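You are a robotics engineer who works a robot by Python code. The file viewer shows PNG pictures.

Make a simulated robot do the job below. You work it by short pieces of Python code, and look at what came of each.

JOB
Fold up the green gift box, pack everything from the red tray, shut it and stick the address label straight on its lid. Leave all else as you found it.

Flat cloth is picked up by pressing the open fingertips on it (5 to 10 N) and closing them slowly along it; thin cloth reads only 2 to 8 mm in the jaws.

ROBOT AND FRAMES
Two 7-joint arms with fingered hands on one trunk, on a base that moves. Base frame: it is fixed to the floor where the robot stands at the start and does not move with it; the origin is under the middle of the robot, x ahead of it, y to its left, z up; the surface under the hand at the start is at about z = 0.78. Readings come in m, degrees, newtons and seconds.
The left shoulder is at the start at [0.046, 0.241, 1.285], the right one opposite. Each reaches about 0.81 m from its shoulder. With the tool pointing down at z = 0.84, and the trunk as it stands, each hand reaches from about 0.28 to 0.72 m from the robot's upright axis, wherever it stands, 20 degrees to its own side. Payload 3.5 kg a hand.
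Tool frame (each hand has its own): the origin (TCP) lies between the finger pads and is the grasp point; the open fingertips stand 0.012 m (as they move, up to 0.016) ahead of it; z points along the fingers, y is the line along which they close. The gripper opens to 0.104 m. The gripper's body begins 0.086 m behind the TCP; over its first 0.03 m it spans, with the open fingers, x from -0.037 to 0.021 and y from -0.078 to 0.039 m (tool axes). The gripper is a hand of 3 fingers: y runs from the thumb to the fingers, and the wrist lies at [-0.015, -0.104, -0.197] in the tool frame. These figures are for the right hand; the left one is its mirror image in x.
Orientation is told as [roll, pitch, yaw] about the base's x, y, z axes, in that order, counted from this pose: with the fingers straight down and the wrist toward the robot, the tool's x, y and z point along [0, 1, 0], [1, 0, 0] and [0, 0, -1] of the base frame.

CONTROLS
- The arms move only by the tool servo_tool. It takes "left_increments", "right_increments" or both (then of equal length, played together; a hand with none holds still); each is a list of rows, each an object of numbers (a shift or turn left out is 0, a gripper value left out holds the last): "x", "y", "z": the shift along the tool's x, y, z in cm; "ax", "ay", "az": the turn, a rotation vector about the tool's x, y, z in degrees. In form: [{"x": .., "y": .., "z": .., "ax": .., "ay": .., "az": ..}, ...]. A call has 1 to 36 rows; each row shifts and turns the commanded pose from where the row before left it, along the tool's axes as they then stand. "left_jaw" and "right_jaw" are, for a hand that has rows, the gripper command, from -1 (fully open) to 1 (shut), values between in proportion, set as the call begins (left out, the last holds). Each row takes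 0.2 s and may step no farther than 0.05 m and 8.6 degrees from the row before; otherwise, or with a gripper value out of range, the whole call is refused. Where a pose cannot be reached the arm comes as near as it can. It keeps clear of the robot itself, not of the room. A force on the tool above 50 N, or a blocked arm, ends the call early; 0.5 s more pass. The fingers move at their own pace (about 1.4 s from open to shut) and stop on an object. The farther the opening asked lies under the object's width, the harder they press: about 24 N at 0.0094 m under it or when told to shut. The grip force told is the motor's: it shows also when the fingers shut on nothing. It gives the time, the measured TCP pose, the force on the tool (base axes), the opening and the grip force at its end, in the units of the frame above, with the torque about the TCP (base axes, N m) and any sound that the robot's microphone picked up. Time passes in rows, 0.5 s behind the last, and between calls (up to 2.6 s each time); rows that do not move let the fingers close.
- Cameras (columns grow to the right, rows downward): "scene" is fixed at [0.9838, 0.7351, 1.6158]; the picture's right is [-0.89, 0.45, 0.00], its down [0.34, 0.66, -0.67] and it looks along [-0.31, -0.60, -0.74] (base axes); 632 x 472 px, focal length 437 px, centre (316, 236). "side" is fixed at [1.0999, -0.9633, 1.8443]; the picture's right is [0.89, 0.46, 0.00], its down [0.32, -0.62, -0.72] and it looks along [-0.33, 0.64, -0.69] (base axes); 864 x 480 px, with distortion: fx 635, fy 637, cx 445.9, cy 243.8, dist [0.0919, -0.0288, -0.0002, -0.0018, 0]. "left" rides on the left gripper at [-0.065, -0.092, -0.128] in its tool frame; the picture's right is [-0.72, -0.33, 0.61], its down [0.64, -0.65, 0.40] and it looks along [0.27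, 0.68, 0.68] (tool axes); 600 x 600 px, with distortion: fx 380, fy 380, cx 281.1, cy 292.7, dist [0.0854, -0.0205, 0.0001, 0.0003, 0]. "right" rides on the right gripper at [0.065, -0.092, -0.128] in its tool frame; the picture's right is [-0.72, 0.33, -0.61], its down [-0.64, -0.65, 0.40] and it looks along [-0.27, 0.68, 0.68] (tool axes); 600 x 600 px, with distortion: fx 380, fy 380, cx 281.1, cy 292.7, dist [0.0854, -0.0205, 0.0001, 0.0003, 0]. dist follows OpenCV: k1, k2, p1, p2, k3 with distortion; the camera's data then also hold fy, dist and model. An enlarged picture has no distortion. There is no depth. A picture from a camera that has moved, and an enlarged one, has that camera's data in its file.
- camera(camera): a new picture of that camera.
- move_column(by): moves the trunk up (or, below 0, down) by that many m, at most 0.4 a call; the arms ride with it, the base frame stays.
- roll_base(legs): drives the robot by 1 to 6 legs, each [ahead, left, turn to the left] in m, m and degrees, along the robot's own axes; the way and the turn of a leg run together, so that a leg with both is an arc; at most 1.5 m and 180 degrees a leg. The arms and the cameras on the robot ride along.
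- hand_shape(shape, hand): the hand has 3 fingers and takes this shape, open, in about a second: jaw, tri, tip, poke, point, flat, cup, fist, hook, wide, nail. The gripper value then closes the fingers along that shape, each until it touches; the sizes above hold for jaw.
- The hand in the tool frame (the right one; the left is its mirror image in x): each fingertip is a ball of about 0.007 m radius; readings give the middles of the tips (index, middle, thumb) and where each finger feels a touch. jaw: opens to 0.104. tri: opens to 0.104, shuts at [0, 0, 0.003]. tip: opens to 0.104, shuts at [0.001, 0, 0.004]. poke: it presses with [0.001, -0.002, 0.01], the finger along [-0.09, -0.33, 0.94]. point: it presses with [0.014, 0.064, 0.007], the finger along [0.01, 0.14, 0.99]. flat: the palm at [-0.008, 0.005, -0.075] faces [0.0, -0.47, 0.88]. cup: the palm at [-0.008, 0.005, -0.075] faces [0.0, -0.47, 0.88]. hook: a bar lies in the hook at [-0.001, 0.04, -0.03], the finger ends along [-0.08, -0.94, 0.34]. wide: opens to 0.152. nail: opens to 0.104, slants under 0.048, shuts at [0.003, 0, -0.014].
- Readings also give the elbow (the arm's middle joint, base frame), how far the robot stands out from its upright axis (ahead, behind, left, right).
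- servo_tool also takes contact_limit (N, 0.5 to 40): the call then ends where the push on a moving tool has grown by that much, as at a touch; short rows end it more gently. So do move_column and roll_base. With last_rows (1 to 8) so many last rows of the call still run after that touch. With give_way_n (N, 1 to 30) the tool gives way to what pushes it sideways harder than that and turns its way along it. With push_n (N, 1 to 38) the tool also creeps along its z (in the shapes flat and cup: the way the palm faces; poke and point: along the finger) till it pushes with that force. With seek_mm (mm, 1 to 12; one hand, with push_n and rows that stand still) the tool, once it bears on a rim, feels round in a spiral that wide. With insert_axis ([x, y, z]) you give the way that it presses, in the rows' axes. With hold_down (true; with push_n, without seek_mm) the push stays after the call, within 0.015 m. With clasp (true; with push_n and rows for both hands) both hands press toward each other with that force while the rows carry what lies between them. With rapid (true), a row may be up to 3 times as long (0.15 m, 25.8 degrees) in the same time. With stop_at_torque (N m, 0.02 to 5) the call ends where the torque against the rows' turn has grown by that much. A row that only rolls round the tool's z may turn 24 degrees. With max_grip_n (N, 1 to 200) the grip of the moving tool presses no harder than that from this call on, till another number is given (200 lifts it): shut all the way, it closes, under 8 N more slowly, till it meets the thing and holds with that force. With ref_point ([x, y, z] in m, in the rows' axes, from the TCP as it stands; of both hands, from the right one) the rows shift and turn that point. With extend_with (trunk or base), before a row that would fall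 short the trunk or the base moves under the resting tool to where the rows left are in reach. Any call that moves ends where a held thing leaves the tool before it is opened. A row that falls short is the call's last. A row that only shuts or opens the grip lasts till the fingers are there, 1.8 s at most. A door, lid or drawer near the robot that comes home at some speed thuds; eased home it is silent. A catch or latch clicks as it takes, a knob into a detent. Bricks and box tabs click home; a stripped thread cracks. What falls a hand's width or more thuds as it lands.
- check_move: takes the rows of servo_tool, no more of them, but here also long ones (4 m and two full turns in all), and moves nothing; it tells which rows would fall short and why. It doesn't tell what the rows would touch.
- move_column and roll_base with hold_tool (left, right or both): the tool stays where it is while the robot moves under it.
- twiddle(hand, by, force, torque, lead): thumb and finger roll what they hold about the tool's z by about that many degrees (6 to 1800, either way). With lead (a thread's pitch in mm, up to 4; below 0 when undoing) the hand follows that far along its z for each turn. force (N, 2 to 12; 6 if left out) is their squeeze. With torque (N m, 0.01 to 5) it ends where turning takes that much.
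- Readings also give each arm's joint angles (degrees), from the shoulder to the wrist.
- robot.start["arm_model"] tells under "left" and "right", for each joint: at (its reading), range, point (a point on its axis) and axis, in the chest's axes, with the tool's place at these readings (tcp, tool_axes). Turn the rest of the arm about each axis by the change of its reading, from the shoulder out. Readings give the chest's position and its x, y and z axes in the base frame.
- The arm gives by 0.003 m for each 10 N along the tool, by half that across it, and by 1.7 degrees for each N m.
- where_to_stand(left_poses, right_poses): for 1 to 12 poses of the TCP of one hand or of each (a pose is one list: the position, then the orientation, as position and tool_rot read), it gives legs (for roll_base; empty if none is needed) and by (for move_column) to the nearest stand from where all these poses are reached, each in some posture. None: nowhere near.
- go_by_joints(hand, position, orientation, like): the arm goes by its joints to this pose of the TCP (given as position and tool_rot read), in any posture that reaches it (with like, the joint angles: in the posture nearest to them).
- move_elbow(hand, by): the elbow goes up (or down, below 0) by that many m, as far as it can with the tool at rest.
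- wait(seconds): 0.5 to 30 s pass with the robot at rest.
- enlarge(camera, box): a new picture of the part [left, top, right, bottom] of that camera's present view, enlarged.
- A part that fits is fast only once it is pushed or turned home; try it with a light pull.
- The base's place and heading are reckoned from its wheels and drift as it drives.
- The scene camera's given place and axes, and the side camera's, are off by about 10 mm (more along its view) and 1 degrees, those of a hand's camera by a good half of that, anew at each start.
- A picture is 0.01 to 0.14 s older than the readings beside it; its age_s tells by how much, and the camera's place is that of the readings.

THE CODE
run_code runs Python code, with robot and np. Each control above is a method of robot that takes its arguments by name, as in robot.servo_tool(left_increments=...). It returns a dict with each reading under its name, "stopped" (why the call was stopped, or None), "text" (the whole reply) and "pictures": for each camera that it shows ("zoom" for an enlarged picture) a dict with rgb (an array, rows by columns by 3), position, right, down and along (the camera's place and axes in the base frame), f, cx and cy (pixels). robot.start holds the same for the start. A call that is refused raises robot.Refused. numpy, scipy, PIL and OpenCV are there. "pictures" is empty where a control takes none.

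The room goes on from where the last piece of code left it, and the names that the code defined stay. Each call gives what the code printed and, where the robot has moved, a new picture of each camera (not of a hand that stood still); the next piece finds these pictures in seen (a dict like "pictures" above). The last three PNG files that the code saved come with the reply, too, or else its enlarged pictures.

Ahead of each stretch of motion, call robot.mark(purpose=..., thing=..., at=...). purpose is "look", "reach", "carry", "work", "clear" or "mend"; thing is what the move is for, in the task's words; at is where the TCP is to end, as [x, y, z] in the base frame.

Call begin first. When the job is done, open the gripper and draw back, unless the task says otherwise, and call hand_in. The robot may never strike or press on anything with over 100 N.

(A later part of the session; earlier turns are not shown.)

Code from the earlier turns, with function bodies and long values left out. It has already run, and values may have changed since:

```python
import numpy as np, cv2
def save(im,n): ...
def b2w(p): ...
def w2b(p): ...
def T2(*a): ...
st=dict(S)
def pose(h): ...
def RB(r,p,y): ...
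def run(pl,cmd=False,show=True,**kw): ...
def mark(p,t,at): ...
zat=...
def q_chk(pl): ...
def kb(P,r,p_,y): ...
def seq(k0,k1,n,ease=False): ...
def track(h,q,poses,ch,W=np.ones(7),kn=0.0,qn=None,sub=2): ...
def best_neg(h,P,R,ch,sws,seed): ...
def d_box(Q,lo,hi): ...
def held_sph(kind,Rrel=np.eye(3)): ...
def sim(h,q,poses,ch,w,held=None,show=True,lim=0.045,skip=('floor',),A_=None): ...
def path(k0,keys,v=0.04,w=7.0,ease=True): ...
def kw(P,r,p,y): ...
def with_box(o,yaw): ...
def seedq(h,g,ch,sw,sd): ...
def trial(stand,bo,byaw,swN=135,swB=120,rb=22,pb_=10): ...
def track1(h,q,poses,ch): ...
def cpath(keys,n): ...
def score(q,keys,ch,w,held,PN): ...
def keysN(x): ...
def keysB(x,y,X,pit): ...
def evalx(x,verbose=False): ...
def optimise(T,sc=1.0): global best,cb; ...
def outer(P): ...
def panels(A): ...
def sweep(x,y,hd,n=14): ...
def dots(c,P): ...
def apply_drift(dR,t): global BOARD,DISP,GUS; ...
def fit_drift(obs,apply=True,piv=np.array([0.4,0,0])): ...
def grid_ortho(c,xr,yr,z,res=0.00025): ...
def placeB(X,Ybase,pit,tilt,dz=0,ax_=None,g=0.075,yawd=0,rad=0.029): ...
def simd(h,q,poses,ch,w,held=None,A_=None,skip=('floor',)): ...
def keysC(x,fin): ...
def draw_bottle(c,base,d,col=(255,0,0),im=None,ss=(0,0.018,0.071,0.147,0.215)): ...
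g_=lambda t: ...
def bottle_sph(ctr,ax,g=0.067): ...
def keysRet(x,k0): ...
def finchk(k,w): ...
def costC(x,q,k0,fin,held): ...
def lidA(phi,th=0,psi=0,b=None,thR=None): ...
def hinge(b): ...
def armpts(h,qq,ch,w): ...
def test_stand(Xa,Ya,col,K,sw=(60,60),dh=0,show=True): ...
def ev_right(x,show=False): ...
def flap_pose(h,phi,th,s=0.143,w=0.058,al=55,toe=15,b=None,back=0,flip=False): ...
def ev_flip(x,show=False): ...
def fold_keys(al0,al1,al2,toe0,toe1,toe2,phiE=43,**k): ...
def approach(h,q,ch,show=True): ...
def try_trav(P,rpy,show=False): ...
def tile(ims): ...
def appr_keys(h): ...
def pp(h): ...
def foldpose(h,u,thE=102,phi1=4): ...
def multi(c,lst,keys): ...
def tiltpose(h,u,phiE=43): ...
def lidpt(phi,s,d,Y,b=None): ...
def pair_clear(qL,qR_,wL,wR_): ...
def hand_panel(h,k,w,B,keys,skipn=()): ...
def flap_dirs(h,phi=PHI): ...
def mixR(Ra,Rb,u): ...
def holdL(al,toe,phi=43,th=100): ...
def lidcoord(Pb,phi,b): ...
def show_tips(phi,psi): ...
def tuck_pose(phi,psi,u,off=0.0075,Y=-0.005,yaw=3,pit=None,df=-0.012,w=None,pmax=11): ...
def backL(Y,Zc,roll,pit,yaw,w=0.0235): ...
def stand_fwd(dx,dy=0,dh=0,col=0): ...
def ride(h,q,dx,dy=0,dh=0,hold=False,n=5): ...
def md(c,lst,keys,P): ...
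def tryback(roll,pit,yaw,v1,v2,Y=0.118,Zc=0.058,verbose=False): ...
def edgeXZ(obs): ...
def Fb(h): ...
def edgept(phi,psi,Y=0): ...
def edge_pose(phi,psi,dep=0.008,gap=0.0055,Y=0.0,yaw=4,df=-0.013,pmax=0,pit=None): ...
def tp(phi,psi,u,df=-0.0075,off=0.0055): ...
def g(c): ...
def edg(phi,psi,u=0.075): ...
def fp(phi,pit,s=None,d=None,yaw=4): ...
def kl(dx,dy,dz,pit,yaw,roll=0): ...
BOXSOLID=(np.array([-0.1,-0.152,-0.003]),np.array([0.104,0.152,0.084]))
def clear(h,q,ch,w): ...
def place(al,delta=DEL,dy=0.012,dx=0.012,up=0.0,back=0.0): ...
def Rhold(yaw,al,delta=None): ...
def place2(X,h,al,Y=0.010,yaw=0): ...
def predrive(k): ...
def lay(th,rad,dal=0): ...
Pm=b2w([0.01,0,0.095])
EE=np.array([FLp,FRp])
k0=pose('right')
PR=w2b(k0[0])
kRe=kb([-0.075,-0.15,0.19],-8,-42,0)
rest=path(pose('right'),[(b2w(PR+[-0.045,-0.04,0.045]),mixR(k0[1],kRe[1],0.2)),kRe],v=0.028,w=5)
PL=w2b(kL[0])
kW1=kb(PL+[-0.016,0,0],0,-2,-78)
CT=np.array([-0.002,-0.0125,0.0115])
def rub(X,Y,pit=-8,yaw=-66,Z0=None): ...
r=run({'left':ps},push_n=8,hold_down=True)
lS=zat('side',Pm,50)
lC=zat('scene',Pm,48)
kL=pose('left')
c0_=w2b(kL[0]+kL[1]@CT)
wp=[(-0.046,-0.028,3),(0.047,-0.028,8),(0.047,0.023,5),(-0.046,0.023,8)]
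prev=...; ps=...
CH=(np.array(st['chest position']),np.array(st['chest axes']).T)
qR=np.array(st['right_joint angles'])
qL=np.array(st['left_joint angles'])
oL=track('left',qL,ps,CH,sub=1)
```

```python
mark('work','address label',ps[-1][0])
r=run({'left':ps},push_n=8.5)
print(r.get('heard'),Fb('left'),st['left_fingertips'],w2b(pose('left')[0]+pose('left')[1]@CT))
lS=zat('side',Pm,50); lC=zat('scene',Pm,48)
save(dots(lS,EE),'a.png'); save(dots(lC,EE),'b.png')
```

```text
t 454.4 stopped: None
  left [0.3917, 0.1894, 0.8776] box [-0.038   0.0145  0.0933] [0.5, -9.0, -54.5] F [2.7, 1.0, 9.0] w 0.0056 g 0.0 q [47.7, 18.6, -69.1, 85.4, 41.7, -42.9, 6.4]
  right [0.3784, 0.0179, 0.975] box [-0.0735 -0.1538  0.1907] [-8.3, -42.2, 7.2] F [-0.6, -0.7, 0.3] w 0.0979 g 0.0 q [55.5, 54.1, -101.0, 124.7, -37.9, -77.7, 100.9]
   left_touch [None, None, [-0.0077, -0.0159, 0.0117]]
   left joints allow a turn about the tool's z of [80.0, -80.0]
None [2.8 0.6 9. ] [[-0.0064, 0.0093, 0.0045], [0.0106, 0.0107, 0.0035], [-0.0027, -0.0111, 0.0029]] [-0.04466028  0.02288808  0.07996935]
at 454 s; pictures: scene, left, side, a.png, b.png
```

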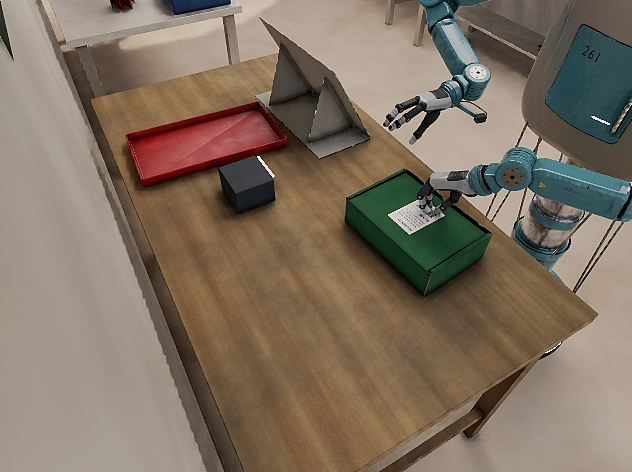

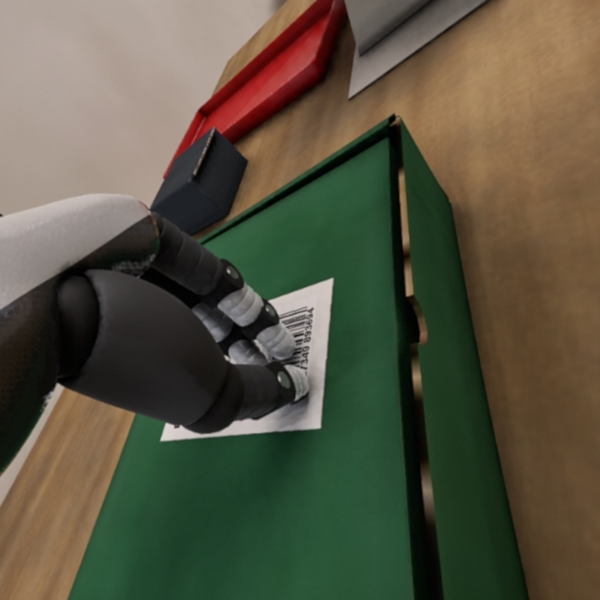

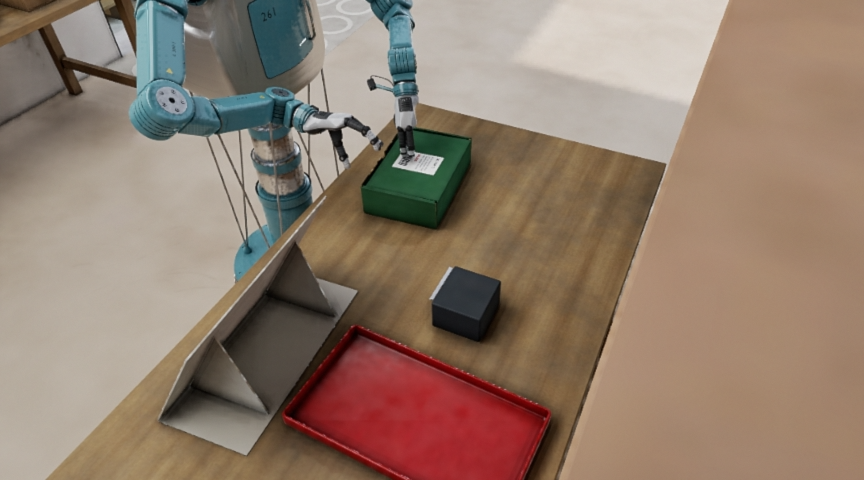

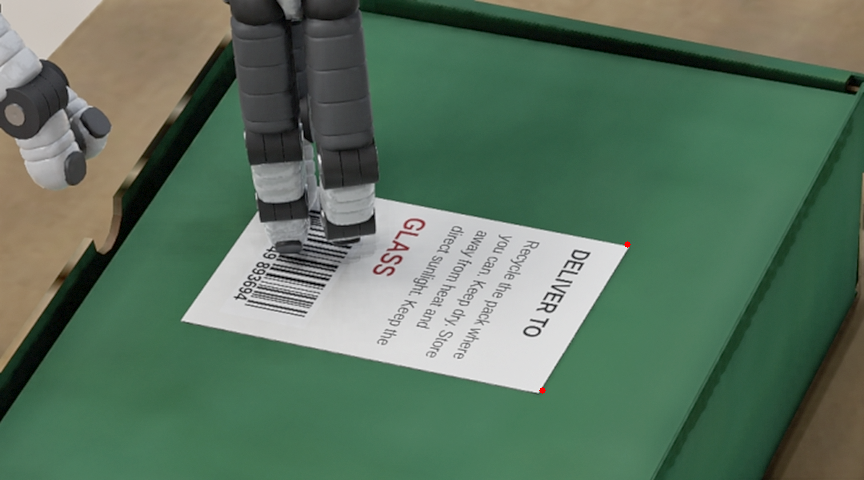

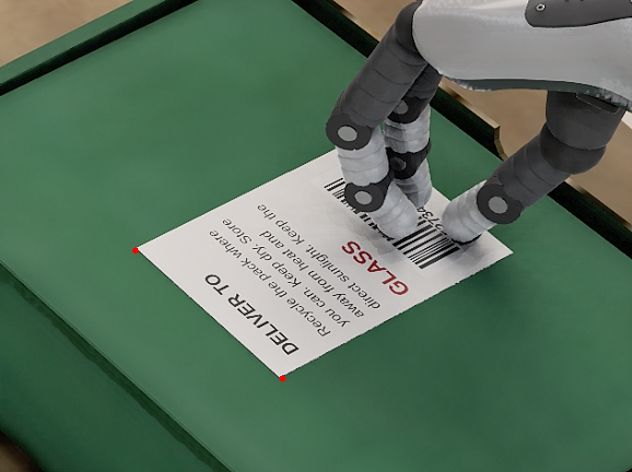

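```python
kL=pose('left'); PL=w2b(kL[0]); kLe=kb([-0.04,0.17,0.215],0,-20,-45)
k1=(b2w(PL+[0,0.001,0.016]),kL[1])
ps=[k1]+path(k1,[(b2w(PL+[0,0.03,0.06]),mixR(kL[1],kLe[1],0.2)),kLe],v=0.03,w=5)
print(len(ps),q_chk({'left':ps}))
mark('clear','green gift box',kLe[0])
r=run({'left':ps},left_jaw=-1)
print(r.get('heard'),st['left_fingertips'])
bS=zat('side',b2w([0,0,0.05]),85); bC=zat('scene',b2w([0,0,0.05]),88)
save(g(bS),'a.png'); save(g(bC),'b.png')
```

```text
8 every row is in reach
t 458.6 stopped: None
  left [0.3691, 0.3417, 0.9996] box [-0.0407  0.1684  0.2153] [-0.5, -19.3, -37.4] F [0.2, -0.5, -0.4] w 0.1037 g 0.0 q [36.3, 49.6, -50.5, 123.7, 33.7, -47.6, 28.0]
  right [0.3787, 0.0176, 0.9747] box [-0.0732 -0.1542  0.1904] [-8.3, -42.2, 7.1] F [0.0, -0.1, 0.6] w 0.0979 g 0.0 q [55.5, 54.1, -101.0, 124.7, -37.9, -77.7, 100.9]
   left joints allow a turn about the tool's z of [220.0, -100.0]
None [[-0.0063, 0.0591, 0.0026], [0.0103, 0.0584, 0.0045], [0.0003, -0.0595, 0.0017]]
at 459 s; pictures: scene, left, side, a.png, b.png
```

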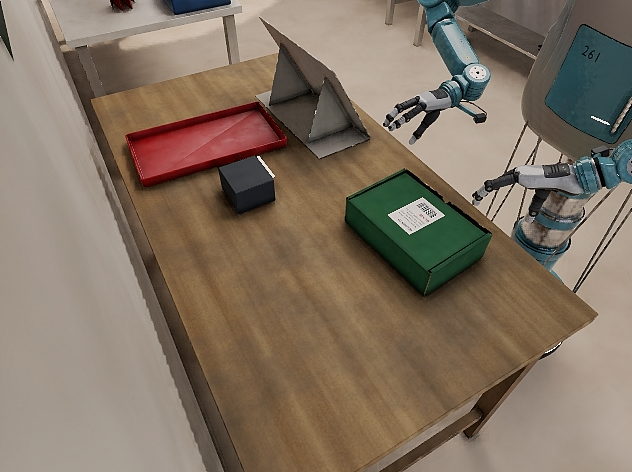

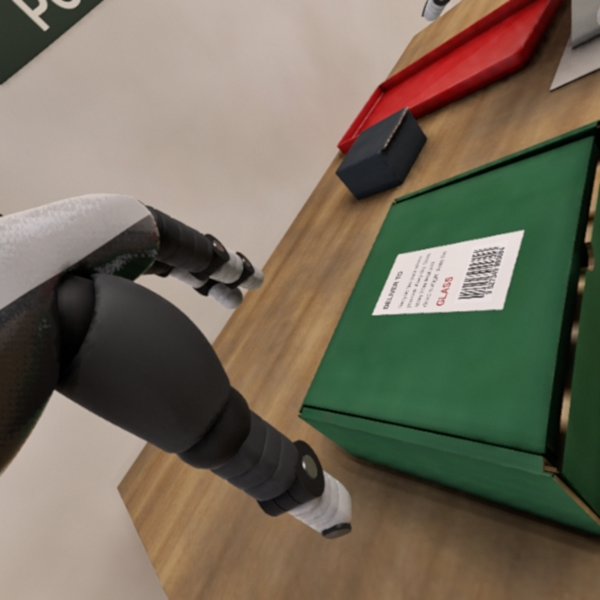

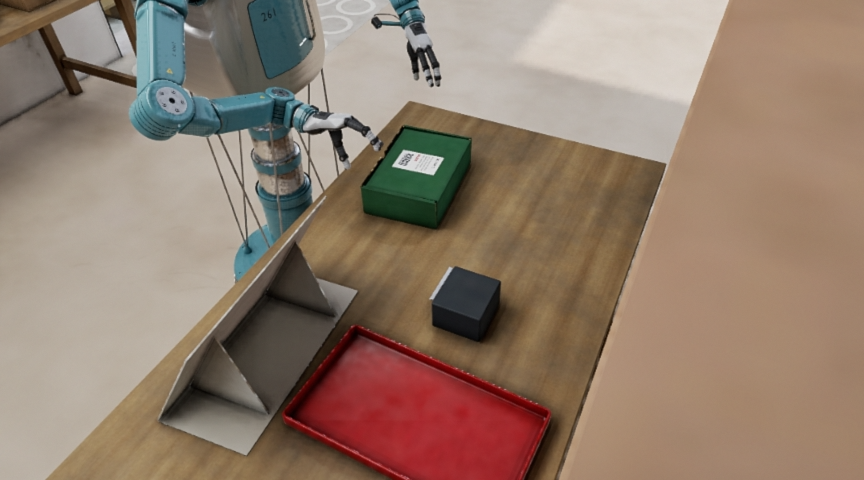

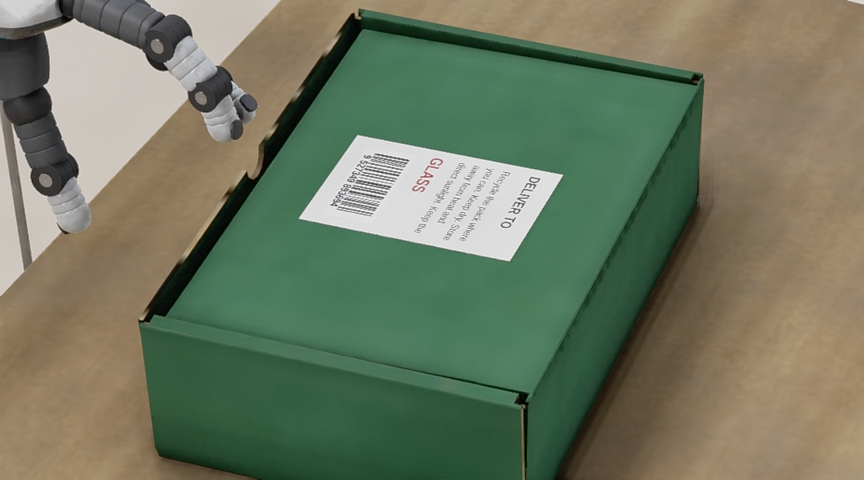

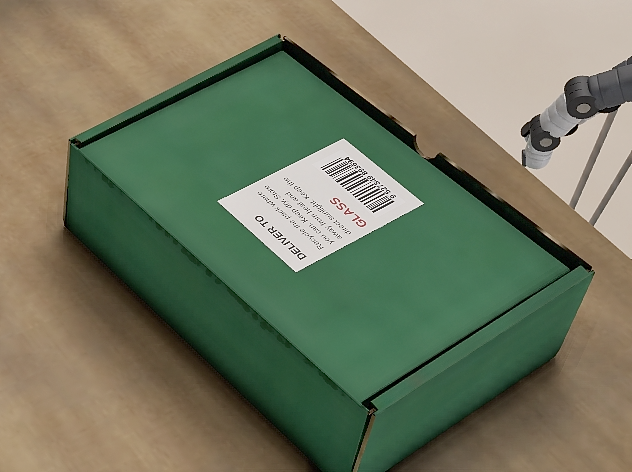

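```python
L4={'NL':T2((bS,358,135),(bC,424,203)),'NR':T2((bS,299,219),(bC,344,139)),'FR':T2((bS,511,261),(bC,217,200)),'FL':T2((bS,563,174),(bC,296,272))}
B4={'NL':T2((bS,359,11),(bC,594,272)),'NR':T2((bS,139,322),(bC,281,35)),'FR':T2((bS,525,404),(bC,70,140)),'FL':T2((bS,703,78),(bC,372,412))}
def yw(D):
    a=D['FL']+D['FR']-D['NL']-D['NR']; e=D['NL']+D['FL']-D['NR']-D['FR']; return np.degrees(np.arctan2(a[1],a[0])).round(2),np.degrees(np.arctan2(-e[0],e[1])).round(2),(sum(D.values())/4).round(4)
print('label',yw(L4)); print('box',yw(B4)); print({k:w2b(v).round(4).tolist() for k,v in L4.items()})
zl=zat('left',sum(L4.values())/4,95); save(zl['rgb'],'a.png')
now=robot.camera(camera='side')['pictures']['side']['rgb']; now2=robot.camera(camera='scene')['pictures']['scene']['rgb']
save(((now.astype(float)+robot.start['pictures']['side']['rgb'])/2).astype('uint8'),'b.png')
save(((now2.astype(float)+robot.start['pictures']['scene']['rgb'])/2).astype('uint8'),'c.png')
Qr=armpts('right',np.array(st['right_joint angles']),(np.array(st['chest position']),np.array(st['chest axes']).T),0.1)
print('right hand to box',(d_box(w2b(Qr[0]),*BOXSOLID)-Qr[1]).min())
```

```text
label (np.float64(6.02), np.float64(6.21), array([0.4321, 0.1774, 0.8652]))
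box (np.float64(7.2), np.float64(7.44), array([0.4327, 0.179 , 0.8661]))
{'NL': [-0.0553, 0.0364, 0.0796], 'NR': [-0.0573, -0.0389, 0.0787], 'FR': [0.0566, -0.0422, 0.0829], 'FL': [0.0579, 0.034, 0.0825]}
right hand to box 0.060413264303415835
at 461 s; pictures: a.png, b.png, c.png
```

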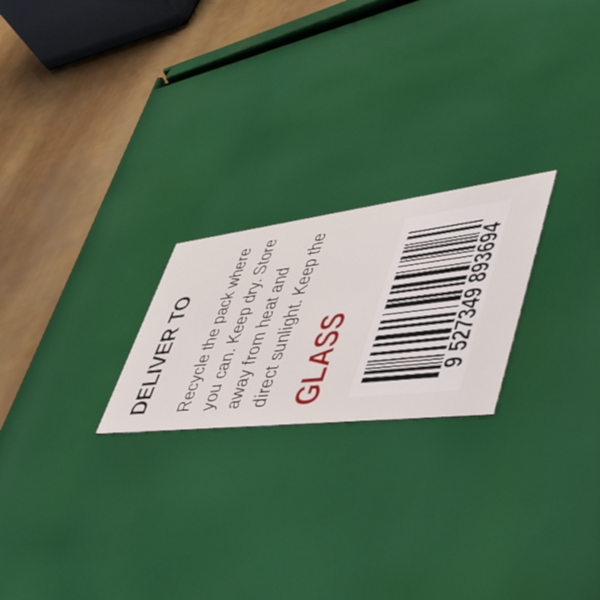

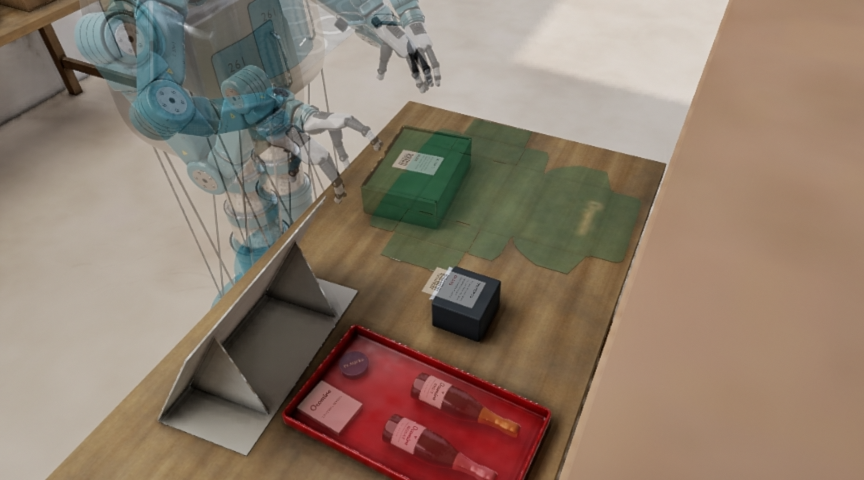

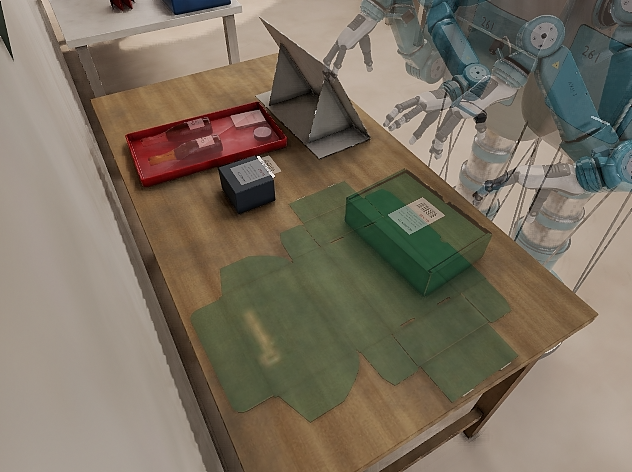

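```python
k0=pose('right'); kE=(k0[0]+np.array([0.0,-0.04,0.075]),k0[1])
ps=seq(k0,kE,4,True); print(q_chk({'right':ps}))
CH=(np.array(st['chest position']),np.array(st['chest axes']).T)
o=track('right',np.array(st['right_joint angles']),ps,CH,sub=1); c_=clear('right',o[-1][0],CH,0.104)[0]; print(c_)
mark('clear','green gift box',kE[0])
r=run({'right':ps},right_jaw=-1)
save(g(zat('side',b2w([0,0,0.05]),85)),'a.png')
```

```text
every row is in reach
{'board': '181 mid', 'gus': '252 th', 'box': '140 th', 'table': '217 th'}
t 464.3 stopped: None
  left [0.3689, 0.3421, 0.9996] box [-0.0408  0.1688  0.2153] [-0.5, -19.2, -37.5] F [0.3, 0.3, 0.1] w 0.1037 g 0.0 q [36.4, 49.7, -50.5, 123.7, 33.8, -47.7, 27.9]
  right [0.3795, -0.0207, 1.0491] box [-0.0774 -0.1923  0.2648] [-8.3, -42.0, 7.3] F [-1.2, -0.1, 0.0] w 0.0978 g 0.1 q [61.8, 67.0, -95.4, 136.4, -28.1, -72.2, 95.2]
   right joints allow a turn about the tool's z of [110.0, -80.0]
at 464 s; pictures: scene, right, side, a.png
```

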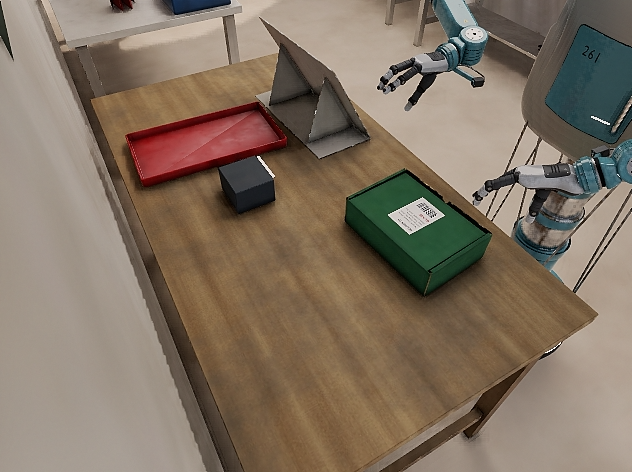

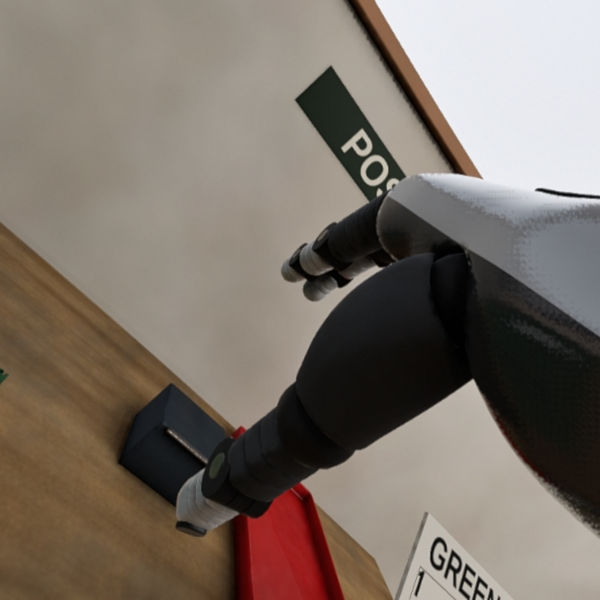

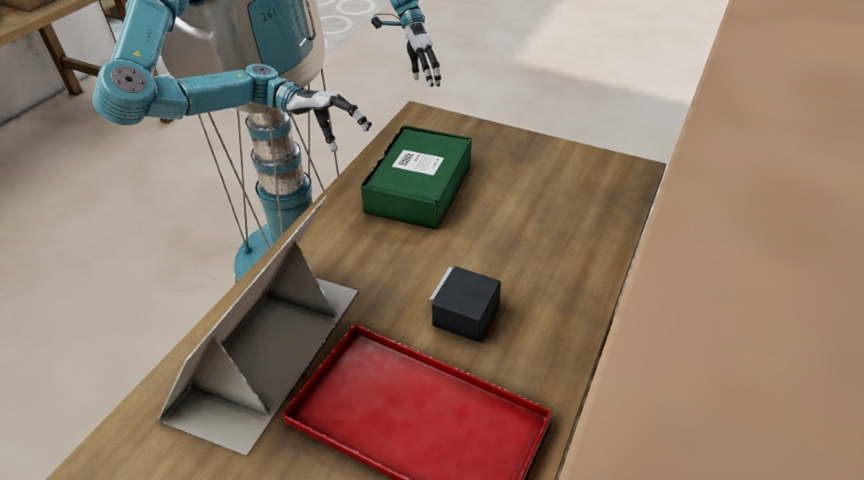

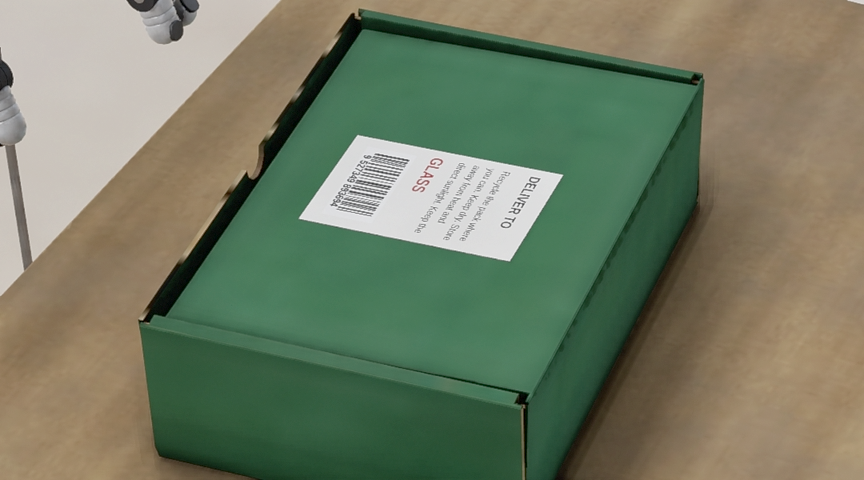

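Request:
hand_in()

```text
Handed in.
```

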